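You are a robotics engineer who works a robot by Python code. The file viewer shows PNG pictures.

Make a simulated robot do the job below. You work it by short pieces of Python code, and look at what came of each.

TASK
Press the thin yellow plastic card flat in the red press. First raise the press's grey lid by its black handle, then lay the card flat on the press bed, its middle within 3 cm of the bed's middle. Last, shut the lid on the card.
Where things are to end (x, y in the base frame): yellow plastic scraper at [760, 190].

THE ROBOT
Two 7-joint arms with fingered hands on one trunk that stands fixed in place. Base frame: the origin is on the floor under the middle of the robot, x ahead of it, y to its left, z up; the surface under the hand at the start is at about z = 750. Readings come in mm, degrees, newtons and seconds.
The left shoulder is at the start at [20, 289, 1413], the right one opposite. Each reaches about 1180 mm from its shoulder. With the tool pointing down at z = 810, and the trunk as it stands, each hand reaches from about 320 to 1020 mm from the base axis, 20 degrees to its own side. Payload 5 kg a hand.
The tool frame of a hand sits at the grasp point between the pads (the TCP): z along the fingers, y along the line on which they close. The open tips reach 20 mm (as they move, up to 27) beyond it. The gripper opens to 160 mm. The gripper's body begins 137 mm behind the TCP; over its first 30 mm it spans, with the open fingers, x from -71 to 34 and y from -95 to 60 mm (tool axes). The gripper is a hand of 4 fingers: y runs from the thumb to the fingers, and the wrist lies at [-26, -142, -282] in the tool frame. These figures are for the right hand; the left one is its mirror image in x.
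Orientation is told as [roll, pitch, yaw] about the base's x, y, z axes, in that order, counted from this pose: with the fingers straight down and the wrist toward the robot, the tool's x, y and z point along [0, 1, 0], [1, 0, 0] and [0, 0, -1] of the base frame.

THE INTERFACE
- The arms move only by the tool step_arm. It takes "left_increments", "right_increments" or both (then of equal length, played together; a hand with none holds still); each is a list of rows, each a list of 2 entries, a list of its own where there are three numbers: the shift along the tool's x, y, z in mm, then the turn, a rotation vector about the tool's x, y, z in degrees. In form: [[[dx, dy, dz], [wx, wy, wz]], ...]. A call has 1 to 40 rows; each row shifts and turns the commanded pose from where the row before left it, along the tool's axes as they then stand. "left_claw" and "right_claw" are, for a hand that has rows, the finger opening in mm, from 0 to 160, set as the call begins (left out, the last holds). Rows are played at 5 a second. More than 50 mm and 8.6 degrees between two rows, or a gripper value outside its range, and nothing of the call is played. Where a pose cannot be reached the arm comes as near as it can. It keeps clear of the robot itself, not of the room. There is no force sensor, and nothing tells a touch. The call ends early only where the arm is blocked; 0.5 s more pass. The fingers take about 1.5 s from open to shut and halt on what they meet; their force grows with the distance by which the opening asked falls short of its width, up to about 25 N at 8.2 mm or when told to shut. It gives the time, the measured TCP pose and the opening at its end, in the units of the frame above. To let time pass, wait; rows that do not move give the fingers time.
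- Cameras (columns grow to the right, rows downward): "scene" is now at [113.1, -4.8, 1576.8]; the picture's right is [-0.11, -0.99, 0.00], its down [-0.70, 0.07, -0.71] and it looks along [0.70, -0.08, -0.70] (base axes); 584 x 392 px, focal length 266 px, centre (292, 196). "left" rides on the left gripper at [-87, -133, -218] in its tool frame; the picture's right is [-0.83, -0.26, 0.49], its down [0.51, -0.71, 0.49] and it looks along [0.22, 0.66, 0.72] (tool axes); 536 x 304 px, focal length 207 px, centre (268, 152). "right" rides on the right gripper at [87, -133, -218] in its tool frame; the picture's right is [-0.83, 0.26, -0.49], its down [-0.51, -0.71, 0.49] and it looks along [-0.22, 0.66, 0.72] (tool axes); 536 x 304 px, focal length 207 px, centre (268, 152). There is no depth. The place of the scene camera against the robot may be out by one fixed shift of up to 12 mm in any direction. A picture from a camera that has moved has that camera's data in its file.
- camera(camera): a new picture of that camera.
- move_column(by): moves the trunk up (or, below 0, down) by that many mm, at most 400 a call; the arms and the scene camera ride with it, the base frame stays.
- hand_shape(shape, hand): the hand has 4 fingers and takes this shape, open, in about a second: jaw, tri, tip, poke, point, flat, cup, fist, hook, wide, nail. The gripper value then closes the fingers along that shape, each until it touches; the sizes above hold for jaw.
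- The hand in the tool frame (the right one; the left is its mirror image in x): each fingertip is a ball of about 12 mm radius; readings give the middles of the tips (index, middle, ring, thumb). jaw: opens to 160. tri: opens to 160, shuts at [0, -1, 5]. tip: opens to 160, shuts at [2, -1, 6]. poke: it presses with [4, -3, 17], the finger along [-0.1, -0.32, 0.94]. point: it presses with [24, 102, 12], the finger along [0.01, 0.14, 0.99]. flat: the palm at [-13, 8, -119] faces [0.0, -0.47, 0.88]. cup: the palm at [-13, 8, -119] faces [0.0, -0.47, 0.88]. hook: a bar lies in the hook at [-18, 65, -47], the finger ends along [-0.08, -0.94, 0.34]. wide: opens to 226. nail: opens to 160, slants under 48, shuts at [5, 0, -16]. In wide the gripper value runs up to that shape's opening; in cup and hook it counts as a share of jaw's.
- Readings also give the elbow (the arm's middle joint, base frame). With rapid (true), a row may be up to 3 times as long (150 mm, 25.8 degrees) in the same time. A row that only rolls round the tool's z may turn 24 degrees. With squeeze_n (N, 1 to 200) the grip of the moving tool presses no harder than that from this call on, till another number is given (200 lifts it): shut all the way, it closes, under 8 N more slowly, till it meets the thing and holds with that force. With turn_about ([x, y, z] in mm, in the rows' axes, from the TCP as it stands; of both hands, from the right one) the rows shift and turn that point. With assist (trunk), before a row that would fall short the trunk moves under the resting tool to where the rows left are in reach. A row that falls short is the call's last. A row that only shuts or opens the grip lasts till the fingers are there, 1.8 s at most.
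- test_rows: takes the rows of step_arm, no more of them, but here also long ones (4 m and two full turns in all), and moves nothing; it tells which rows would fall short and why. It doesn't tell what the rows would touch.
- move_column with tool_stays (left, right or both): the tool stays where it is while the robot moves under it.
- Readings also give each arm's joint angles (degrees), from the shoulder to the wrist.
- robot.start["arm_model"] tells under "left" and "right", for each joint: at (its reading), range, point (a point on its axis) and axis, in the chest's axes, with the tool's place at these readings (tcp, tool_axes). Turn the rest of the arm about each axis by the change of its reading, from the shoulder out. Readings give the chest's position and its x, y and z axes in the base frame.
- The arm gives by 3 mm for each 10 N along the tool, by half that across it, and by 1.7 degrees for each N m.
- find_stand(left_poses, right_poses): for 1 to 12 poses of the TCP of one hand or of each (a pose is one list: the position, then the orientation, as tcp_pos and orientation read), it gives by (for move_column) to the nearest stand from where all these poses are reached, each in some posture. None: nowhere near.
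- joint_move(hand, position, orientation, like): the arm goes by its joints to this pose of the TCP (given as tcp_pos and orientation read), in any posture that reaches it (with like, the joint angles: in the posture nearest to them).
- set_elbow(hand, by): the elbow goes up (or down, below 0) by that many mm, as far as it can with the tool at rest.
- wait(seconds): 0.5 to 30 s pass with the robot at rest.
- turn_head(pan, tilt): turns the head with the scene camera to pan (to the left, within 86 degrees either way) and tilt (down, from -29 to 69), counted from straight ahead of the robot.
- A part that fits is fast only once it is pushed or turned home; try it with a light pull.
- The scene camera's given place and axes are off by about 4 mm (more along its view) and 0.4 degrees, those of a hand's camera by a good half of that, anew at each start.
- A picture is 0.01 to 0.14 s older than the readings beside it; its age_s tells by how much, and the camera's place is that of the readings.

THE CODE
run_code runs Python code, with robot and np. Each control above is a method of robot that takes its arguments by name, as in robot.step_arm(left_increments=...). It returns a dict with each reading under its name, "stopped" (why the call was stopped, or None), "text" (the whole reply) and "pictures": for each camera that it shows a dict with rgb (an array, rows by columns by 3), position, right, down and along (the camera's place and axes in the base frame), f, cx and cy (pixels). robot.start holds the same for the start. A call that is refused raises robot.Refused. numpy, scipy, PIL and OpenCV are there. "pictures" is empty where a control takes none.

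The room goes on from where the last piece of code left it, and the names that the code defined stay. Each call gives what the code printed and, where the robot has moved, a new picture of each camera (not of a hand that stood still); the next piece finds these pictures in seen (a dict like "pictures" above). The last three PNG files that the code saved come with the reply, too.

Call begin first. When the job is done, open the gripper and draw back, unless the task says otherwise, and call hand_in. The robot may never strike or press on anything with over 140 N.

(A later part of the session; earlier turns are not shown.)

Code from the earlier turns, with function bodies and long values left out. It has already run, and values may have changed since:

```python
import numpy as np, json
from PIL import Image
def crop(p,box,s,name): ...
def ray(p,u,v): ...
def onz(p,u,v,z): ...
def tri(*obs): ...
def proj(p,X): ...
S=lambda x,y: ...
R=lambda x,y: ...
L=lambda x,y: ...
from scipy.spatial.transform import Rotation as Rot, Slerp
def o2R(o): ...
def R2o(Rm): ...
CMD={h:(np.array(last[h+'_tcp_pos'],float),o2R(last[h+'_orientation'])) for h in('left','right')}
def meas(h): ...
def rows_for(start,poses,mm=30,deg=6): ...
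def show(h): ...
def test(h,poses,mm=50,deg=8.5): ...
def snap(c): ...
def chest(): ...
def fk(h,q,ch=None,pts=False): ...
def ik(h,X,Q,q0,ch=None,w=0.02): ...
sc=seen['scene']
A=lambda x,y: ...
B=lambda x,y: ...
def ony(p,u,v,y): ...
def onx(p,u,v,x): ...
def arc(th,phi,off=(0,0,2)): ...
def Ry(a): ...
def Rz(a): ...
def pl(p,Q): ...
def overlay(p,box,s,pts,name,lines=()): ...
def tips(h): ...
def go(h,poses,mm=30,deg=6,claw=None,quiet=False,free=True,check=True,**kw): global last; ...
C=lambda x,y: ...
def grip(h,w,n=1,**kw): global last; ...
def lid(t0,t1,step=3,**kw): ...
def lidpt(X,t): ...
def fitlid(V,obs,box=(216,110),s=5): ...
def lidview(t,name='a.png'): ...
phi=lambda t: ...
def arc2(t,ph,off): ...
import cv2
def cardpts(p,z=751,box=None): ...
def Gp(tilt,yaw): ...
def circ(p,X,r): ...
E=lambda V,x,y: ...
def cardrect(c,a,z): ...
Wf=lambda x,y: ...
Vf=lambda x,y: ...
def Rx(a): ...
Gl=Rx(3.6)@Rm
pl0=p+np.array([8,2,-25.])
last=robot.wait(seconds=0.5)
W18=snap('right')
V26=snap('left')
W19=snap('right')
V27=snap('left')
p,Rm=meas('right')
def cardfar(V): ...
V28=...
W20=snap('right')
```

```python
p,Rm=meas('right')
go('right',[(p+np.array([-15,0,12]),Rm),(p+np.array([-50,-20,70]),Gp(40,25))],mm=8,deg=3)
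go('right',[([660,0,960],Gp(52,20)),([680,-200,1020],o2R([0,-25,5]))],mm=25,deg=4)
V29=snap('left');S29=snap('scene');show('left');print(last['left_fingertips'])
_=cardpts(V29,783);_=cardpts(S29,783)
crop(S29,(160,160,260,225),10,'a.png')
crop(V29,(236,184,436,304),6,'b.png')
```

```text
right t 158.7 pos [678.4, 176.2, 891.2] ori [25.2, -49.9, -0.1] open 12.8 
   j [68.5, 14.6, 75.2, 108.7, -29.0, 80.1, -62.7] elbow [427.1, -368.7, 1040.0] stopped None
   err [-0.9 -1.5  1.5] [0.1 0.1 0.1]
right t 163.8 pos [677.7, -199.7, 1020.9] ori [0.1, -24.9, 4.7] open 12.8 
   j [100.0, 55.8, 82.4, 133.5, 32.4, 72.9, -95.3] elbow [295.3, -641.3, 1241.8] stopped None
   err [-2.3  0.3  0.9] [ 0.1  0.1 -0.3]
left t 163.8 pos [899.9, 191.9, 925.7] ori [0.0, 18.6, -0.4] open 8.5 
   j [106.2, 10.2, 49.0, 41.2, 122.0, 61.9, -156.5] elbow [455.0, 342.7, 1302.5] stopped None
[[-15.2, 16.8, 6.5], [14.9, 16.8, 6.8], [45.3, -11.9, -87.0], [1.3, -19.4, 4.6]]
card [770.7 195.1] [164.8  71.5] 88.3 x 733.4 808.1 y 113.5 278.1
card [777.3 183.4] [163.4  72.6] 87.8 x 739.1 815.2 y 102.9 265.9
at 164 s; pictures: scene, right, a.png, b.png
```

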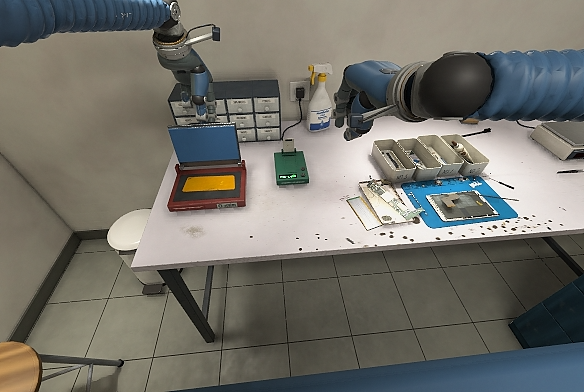

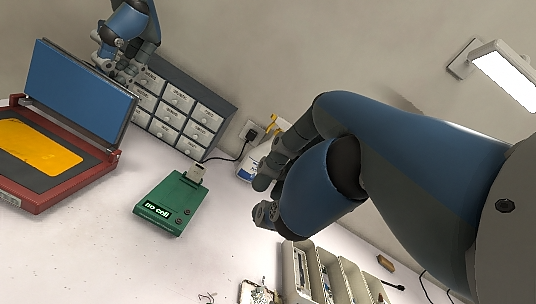

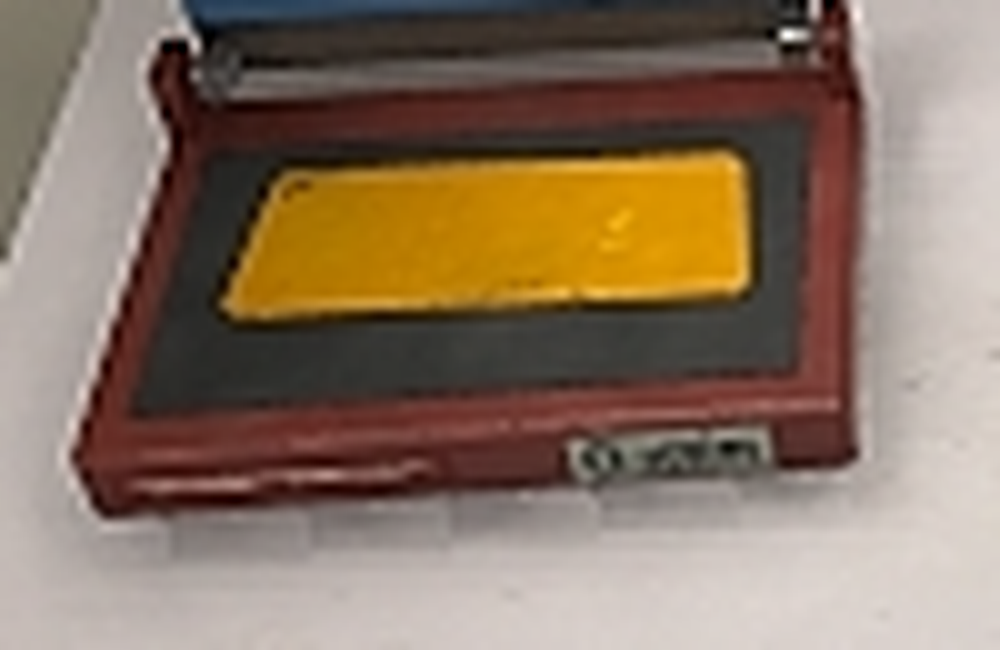

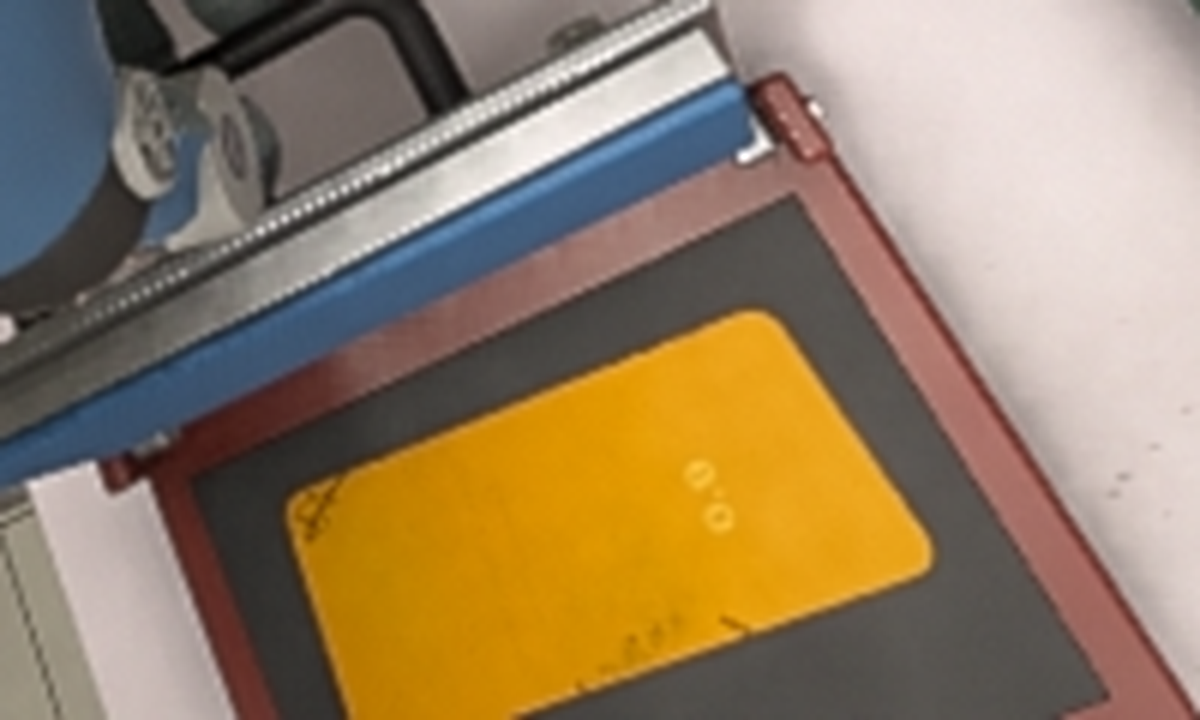

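```python
def phi(t):
    if t>=78: return min(18,8.32+(t-78)*0.8)
    if t>=54: return -8+(t-54)*0.68
    return -8-(54-t)*47/54
OFF=np.array([0,-2,-3.5])
go('left',[arc(t,phi(t),OFF) for t in (92,91,90,88.5,87)],mm=12,free=False,claw=5,squeeze_n=8)
OFF=np.array([0,-2.5,-4.5])
lid(87,66,step=1.5,free=False)
print(last['left_fingertips'])
V30=lidview(66)
```

```text
left t 165.4 pos [891.4, 192.5, 929.3] ori [0.4, 15.4, -0.3] open 4.8 
   j [110.4, 13.5, 46.9, 52.2, 118.7, 56.0, -150.0] elbow [442.4, 369.0, 1328.0] stopped None
   err [2.8 0.5 0.7] [ 0.4 -0.1 -0.4]
left t 168.7 pos [837.2, 189.8, 935.7] ori [-0.1, 0.4, -0.5] open 6.0 
   j [127.0, 17.1, 30.9, 86.9, 95.3, 30.7, -113.5] elbow [384.0, 404.1, 1434.8] stopped None
   err [-2.7 -2.2  0.5] [-0.1  0.2 -0.5]
[[-15.2, 14.5, 5.6], [14.7, 15.2, 5.4], [45.0, -11.0, -86.7], [-0.5, -17.1, 4.8]]
at 169 s; pictures: scene, left, a.png
```

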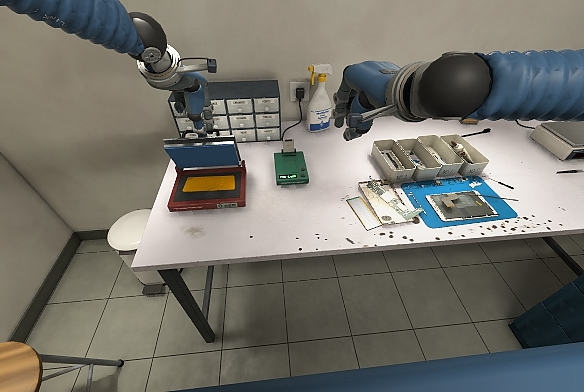

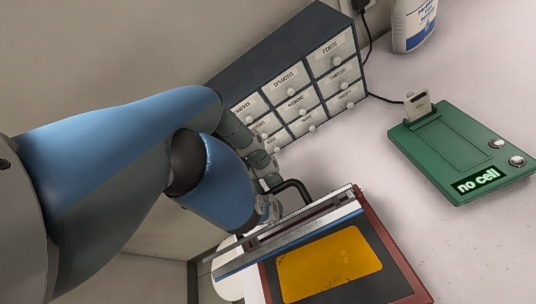

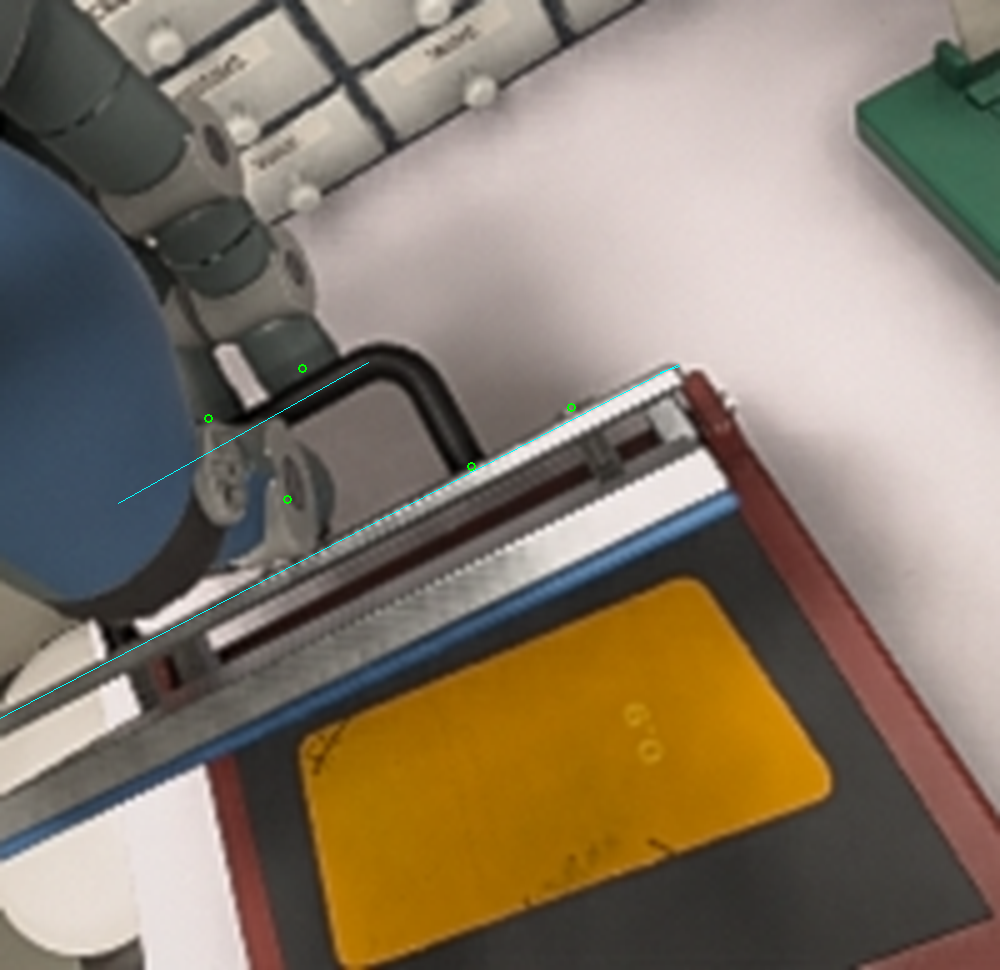

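```python
lid(66,35,step=1.2,free=False)
print(last['left_fingertips'])
V31=lidview(35)
```

```text
left t 174.4 pos [767.0, 190.3, 911.2] ori [0.2, -24.4, -0.4] open 5.4 
   j [124.1, 27.7, 33.9, 117.6, 22.5, 55.3, -52.8] elbow [369.4, 479.9, 1404.5] stopped None
   err [-3.6 -1.7 -2.7] [ 0.2  0.1 -0.3]
[[-15.2, 14.5, 5.6], [14.7, 15.2, 5.4], [45.0, -11.0, -86.7], [-0.5, -17.1, 4.8]]
at 174 s; pictures: scene, left, a.png
```

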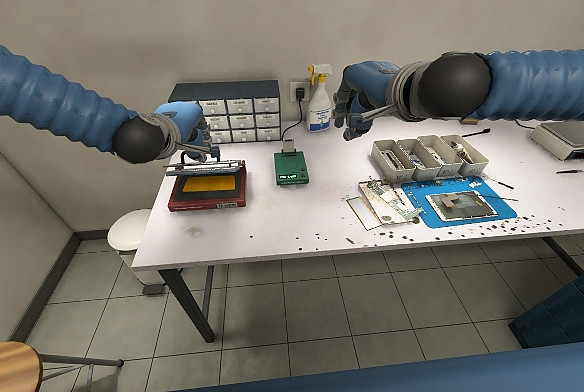

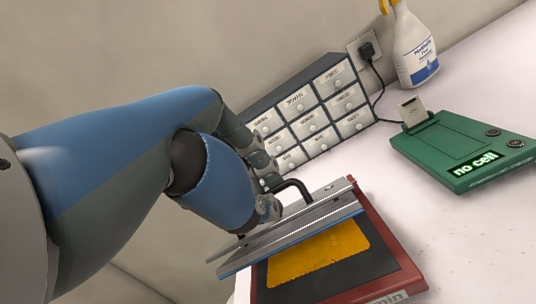

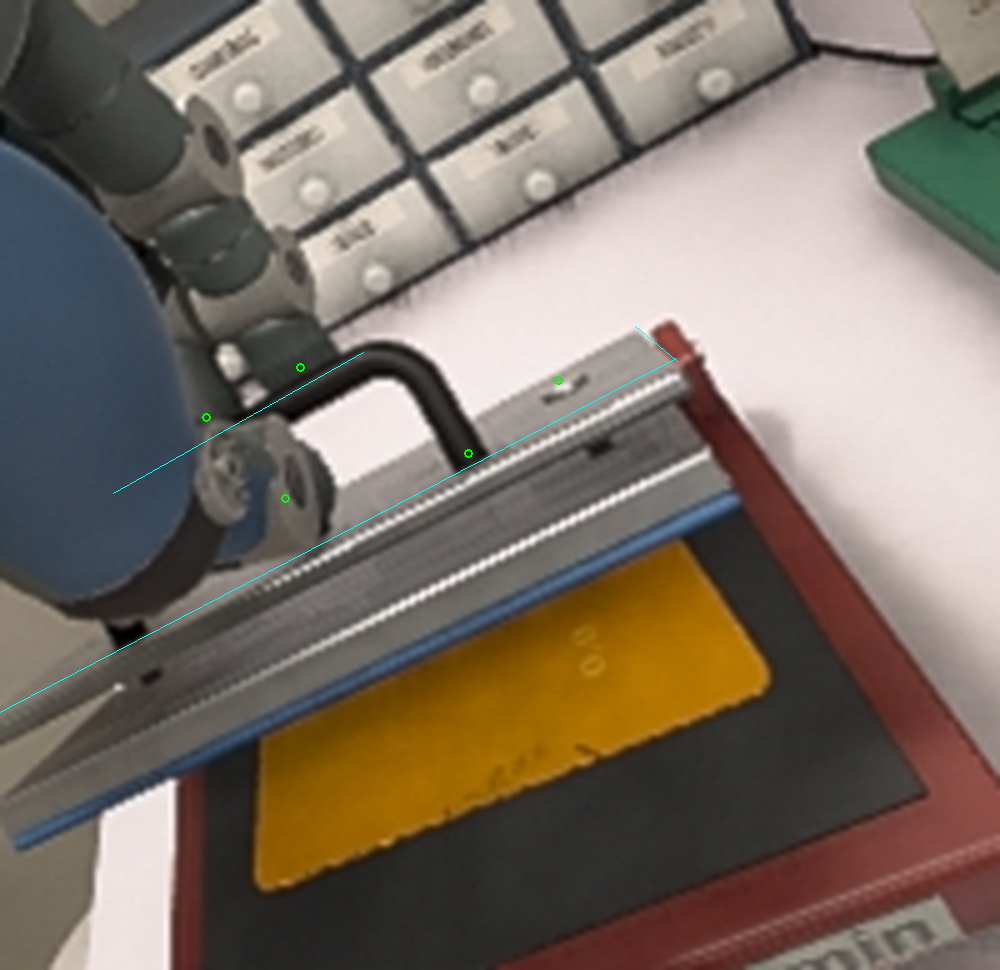

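```python
lid(35,8,step=1.2,free=False)
print(last['left_fingertips'])
V32=lidview(8)
```

```text
left t 179.5 pos [723.7, 191.3, 862.9] ori [0.3, -47.4, -0.6] open 5.0 
   j [106.2, 26.4, 30.3, 123.7, -10.3, 91.4, -38.6] elbow [419.5, 471.7, 1281.2] stopped None
   err [-3.2 -0.7 -5.5] [ 0.2  0.6 -0.4]
[[-15.2, 14.5, 5.6], [14.7, 15.2, 5.4], [45.0, -11.0, -86.7], [-0.4, -16.0, 5.3]]
at 179 s; pictures: scene, left, a.png
```

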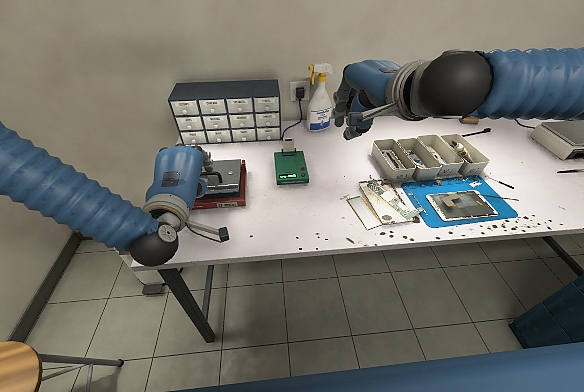

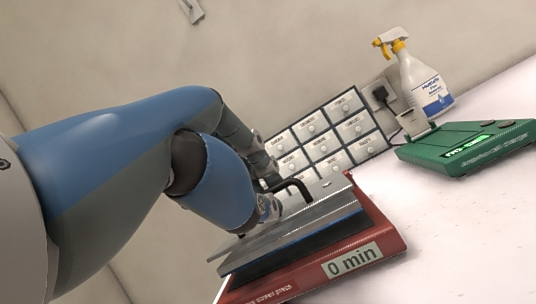

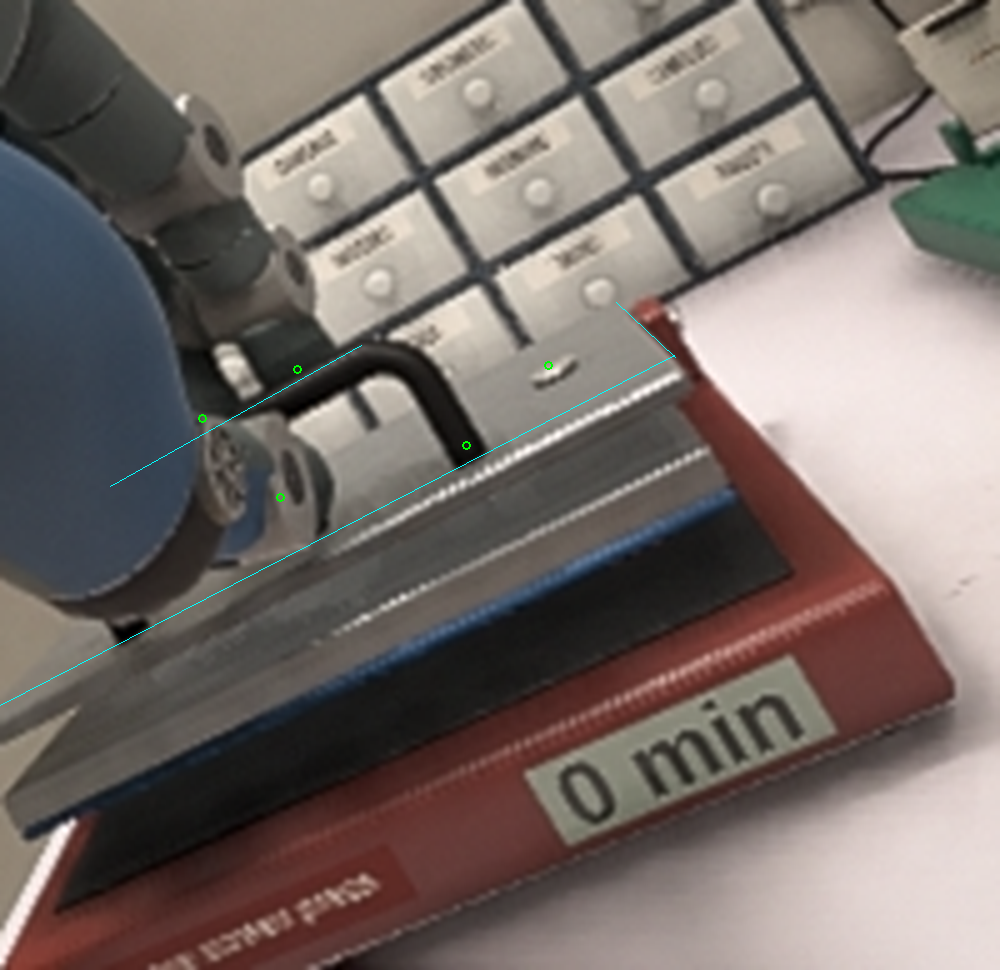

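```python
for t in (7,6,5,4,3,2,1,0):
    go('left',[arc(t,phi(t),OFF)],mm=3,free=False,quiet=True,check=False)
    p,Rm=meas('left');e=p-CMD['left'][0]
    print(t,p,e.round(1),last['left_orientation'],last['left_fingertips'][0],last['left_fingertips'][3])
    if e[2]>0.5:break
V33=lidview(0)
```

```text
7 [723.1 191.1 861.1] [-2.7 -0.9 -5.2] [0.4, -48.4, -0.6] [-15.2, 14.5, 5.6] [-0.4, -16.0, 5.3]
6 [722.7 190.  860. ] [-1.9 -2.  -4.3] [0.3, -49.4, -0.8] [-15.2, 14.5, 5.6] [0.1, -17.9, 4.6]
5 [721.  190.  857.1] [-2.5 -2.  -5.1] [0.3, -49.7, -0.5] [-15.2, 14.5, 5.6] [0.7, -16.4, 4.5]
4 [720.2 191.  855.4] [-2.3 -1.  -4.7] [0.5, -51.0, -0.6] [-15.2, 14.5, 5.6] [-0.7, -16.2, 4.4]
3 [719.6 190.6 851.6] [-1.9 -1.4 -6.3] [0.4, -51.6, -0.5] [-15.2, 14.5, 5.6] [-0.1, -16.1, 5.3]
2 [718.3 190.5 850.9] [-2.2 -1.5 -4.9] [0.1, -52.5, -0.4] [-15.2, 14.5, 5.6] [-0.1, -16.1, 5.3]
1 [717.4 190.5 849.3] [-2.1 -1.5 -4.3] [0.6, -53.7, -0.6] [-15.2, 14.5, 5.6] [1.3, -16.2, 5.2]
0 [718.4 189.9 846.8] [-0.2 -2.1 -4.7] [0.1, -54.6, -0.1] [-15.2, 14.5, 5.6] [0.3, -14.4, 4.2]
at 185 s; pictures: scene, left, a.png
```

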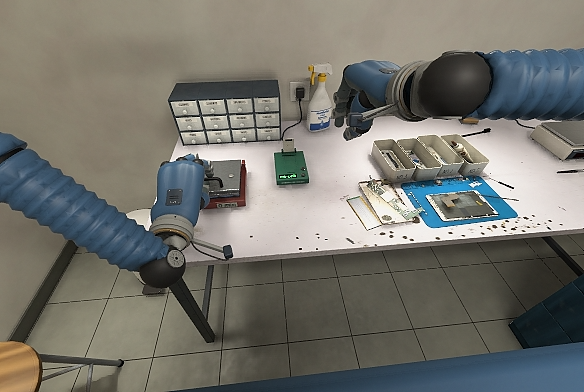

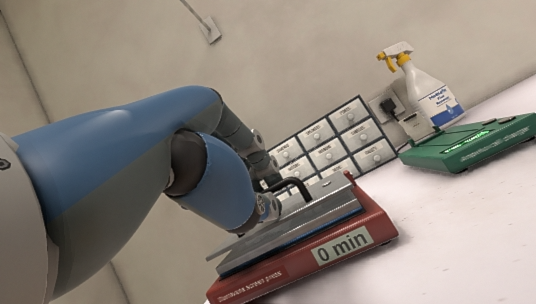

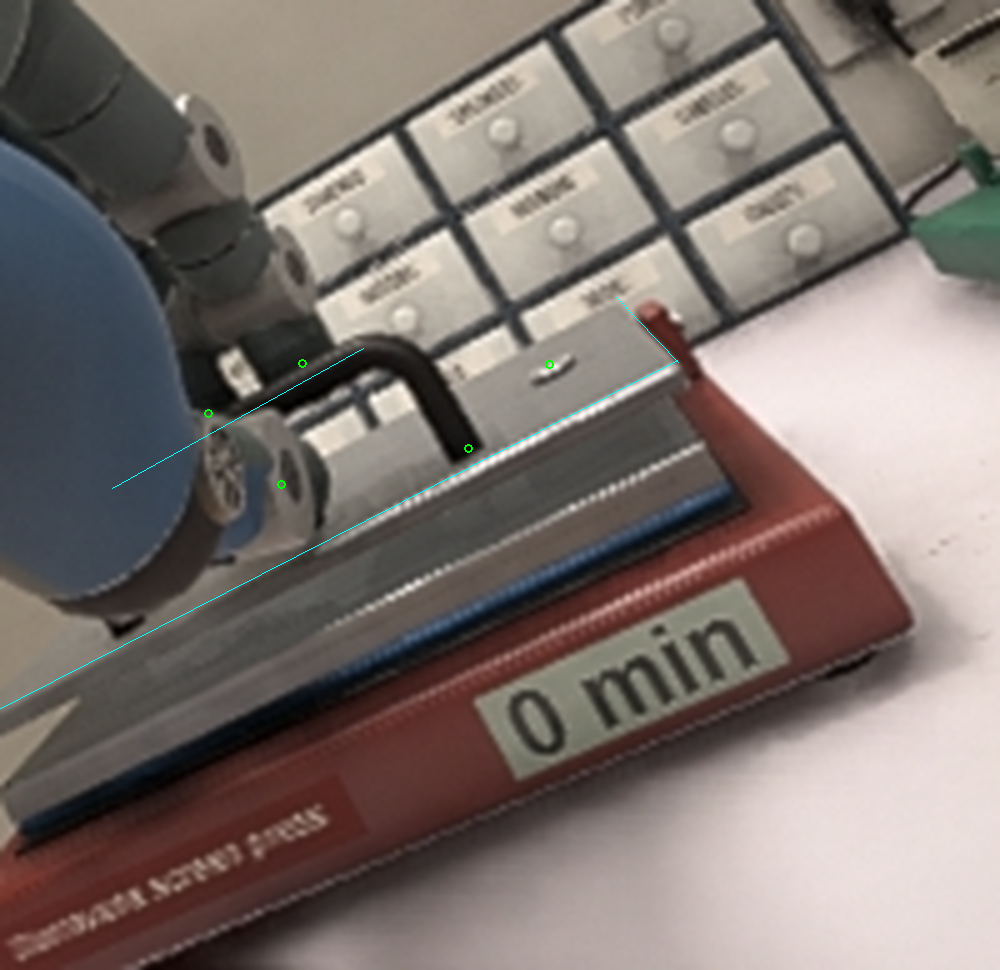

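```python
p,Rm=meas('left')
go('left',[(p+Rm@np.array([0,2,-3.]),Rm)],mm=1.2,claw=13)
p2,_=meas('left')
go('left',[(p+Rm@np.array([0,3.5,-7.]),Rm)],mm=1.2,claw=20,free=False)
print(last['left_fingertips'])
go('left',[(p+Rm@np.array([0,3.5,-35.]),Rm)],mm=4,free=False)
V34=lidview(0)
```

```text
left t 186.8 pos [719.0, 193.0, 854.9] ori [0.2, -55.0, -0.1] open 13.0 
   j [99.9, 24.5, 29.3, 121.0, -17.4, 101.4, -37.4] elbow [431.0, 461.0, 1235.8] stopped None
   err [1.9 3.1 4.7] [ 0.1 -0.4  0.1]
left t 188.0 pos [715.7, 193.3, 857.9] ori [0.2, -54.9, 0.0] open 20.3 
   j [100.3, 24.7, 29.2, 121.6, -17.3, 101.5, -37.6] elbow [434.8, 462.2, 1243.6] stopped None
   err [1.  3.4 4.2] [ 0.1 -0.3  0.2]
[[-14.2, 22.8, 5.8], [14.4, 22.3, 6.1], [45.0, -11.0, -86.7], [0.4, -25.0, 4.7]]
left t 190.6 pos [693.1, 194.0, 873.4] ori [0.2, -54.9, -0.1] open 20.9 
   j [102.0, 25.4, 28.7, 126.0, -17.4, 104.0, -38.5] elbow [426.5, 467.0, 1254.1] stopped None
   err [1.2 4.1 3.5] [ 0.1 -0.3  0.1]
at 191 s; pictures: scene, left, a.png
```

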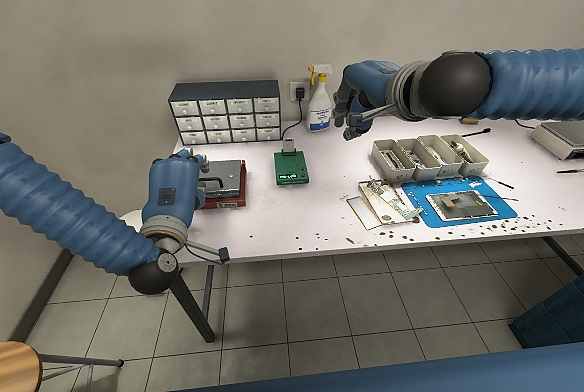

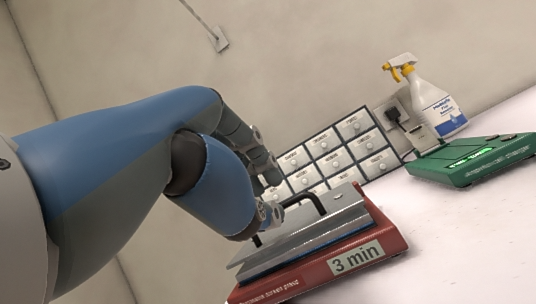

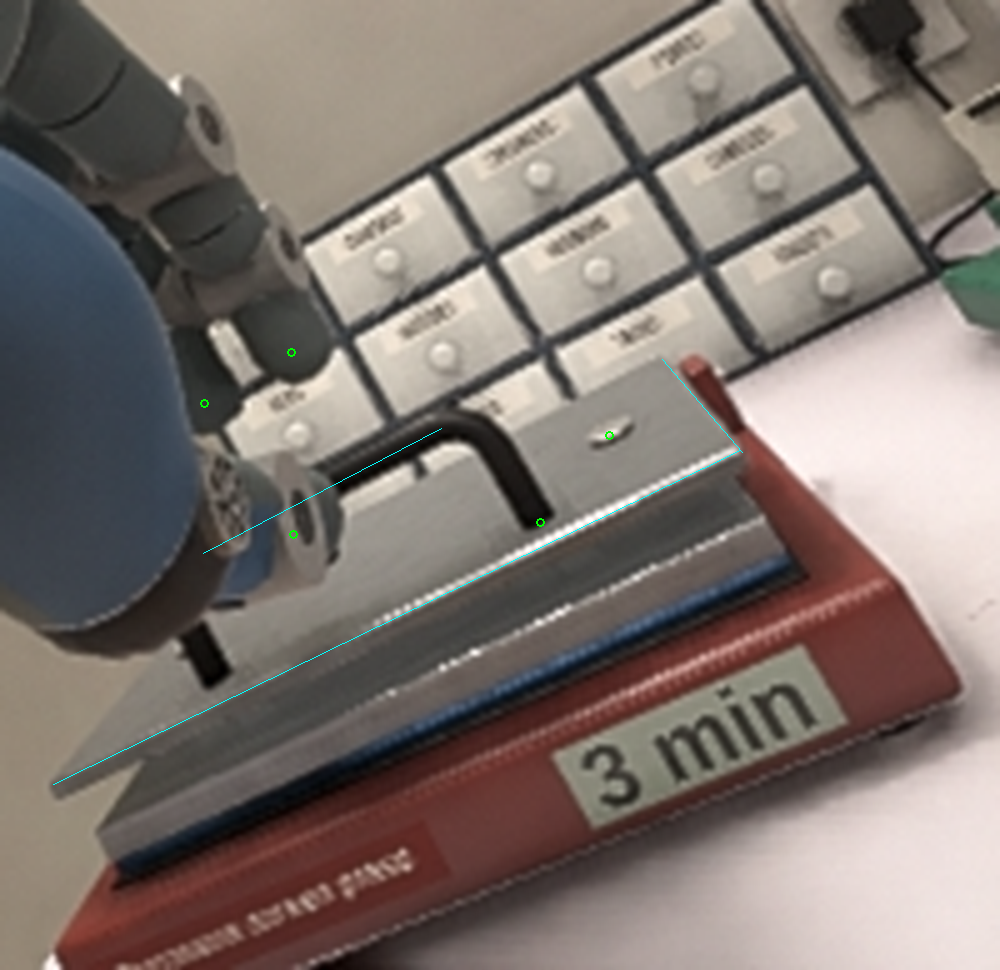

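```python
go('left',[([665,210,915],o2R([0,-48,0])),([650,330,960],o2R([0,-30,0])),([620,400,980],o2R([0,-15,0]))],mm=20,deg=4)
grip('left',160,2,squeeze_n=200);grip('right',160,2,squeeze_n=200)
last=robot.wait(seconds=2)
V35=snap('left');S35=snap('scene')
crop(V35,(300,20,536,240),5,'a.png')
ims=[Image.fromarray(s['rgb']).crop((120,60,530,280)).resize((1230,660),Image.LANCZOS) for s in (sc,S35)]
o=Image.new('RGB',(1230,1320));[o.paste(i,(0,660*k)) for k,i in enumerate(ims)];o.save('b.png')
```

```text
left t 194.1 pos [620.3, 399.6, 982.8] ori [-0.1, -15.0, 0.0] open 21.0 
   j [162.0, 39.5, -3.2, 133.3, 18.8, 29.3, -55.2] elbow [158.9, 575.0, 1522.4] stopped None
   err [ 0.3 -0.4  2.8] [-0.1  0.  -0. ]
left t 196.2 pos [620.3, 399.4, 983.0] ori [0.1, -15.2, 0.1] open 157.6 
   j [161.9, 39.2, -3.1, 133.3, 19.0, 29.5, -55.2] elbow [159.9, 571.4, 1524.8] stopped None
[[-14.8, 91.9, 4.8], [14.8, 91.7, 5.9], [45.0, -11.0, -86.7], [-0.1, -92.7, 3.4]]
right t 202.3 pos [677.4, -198.8, 1021.6] ori [0.0, -25.0, 4.7] open 151.0 
   j [99.1, 55.8, 82.0, 133.0, 31.3, 72.3, -95.1] elbow [298.5, -643.0, 1242.9] stopped None
[[15.4, 91.2, 6.1], [-14.7, 92.0, 5.3], [-45.0, -10.9, -87.4], [-0.1, -92.5, 2.7]]
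at 205 s; pictures: scene, right, left, a.png, b.png
```

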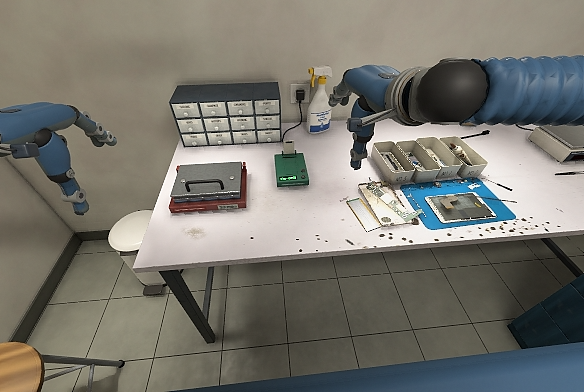

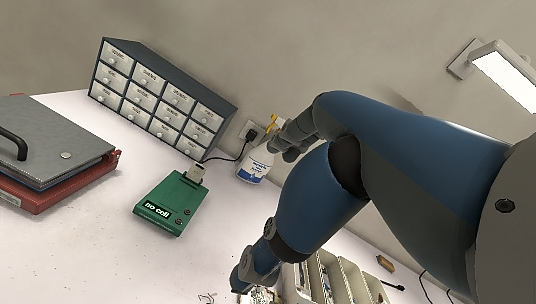

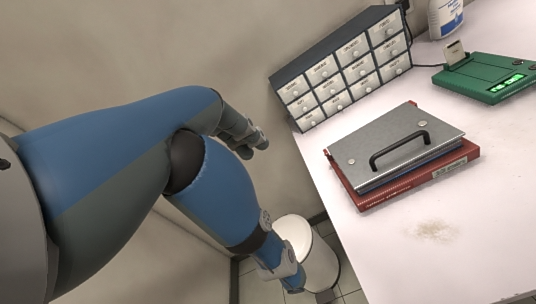

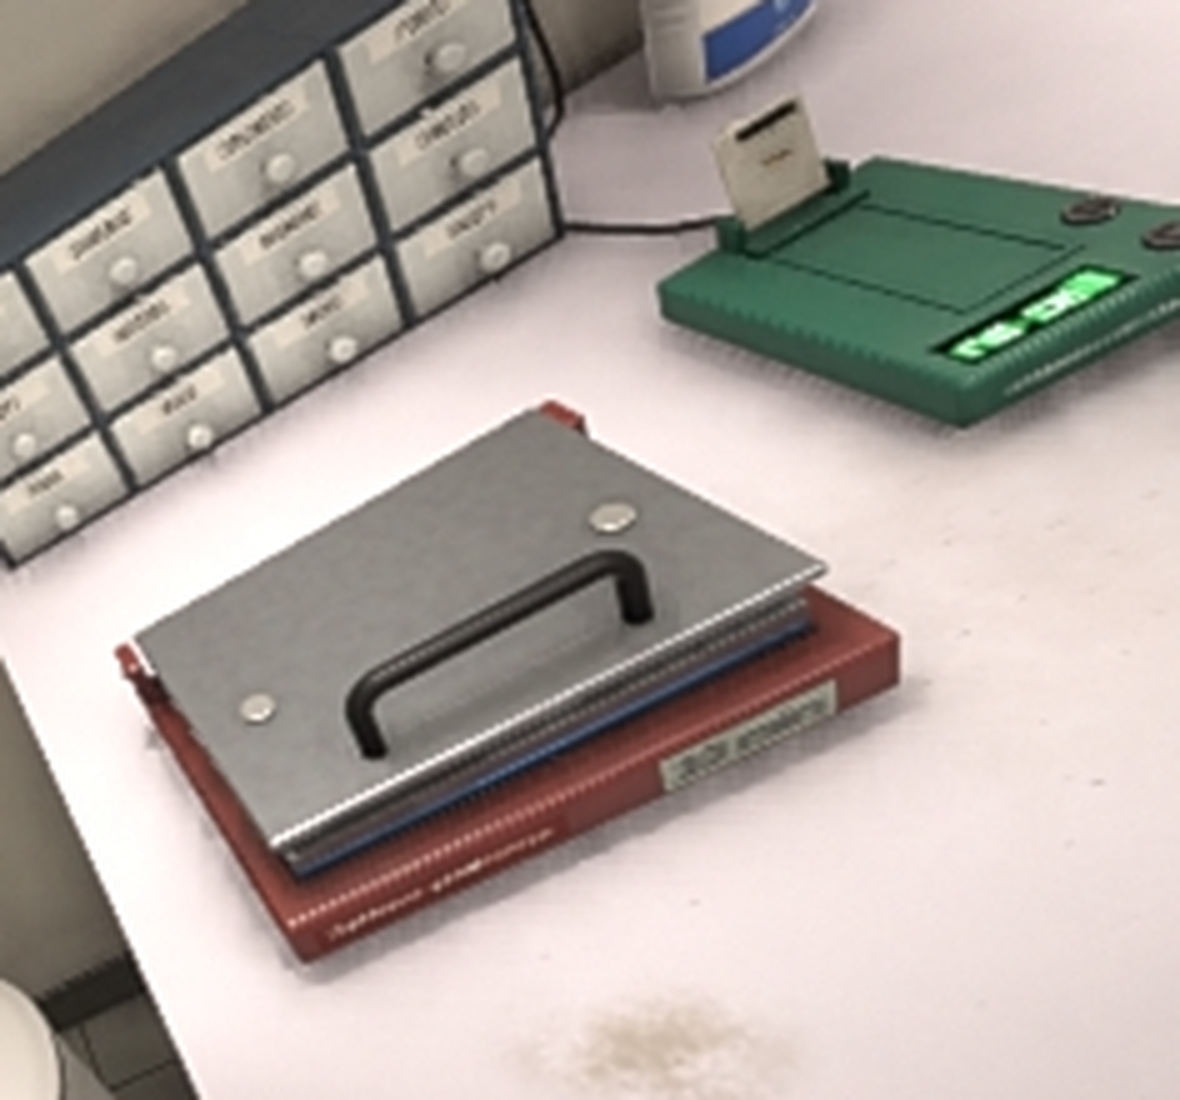

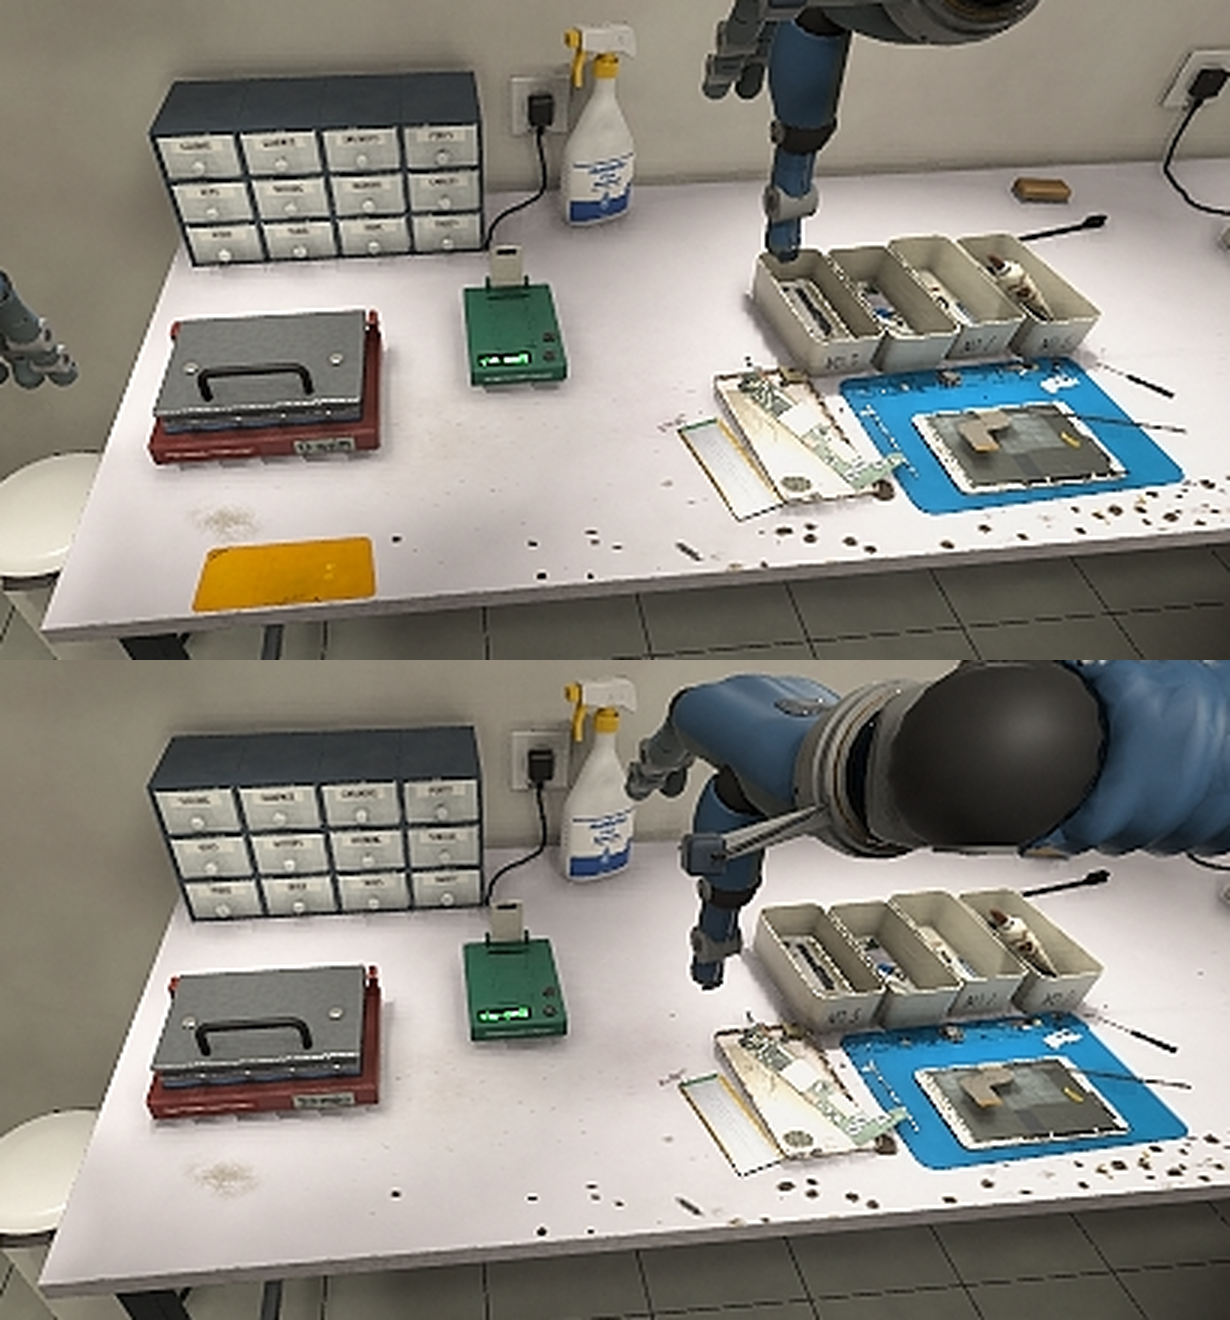

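Request:
hand_in()

```text
Handed in.
```

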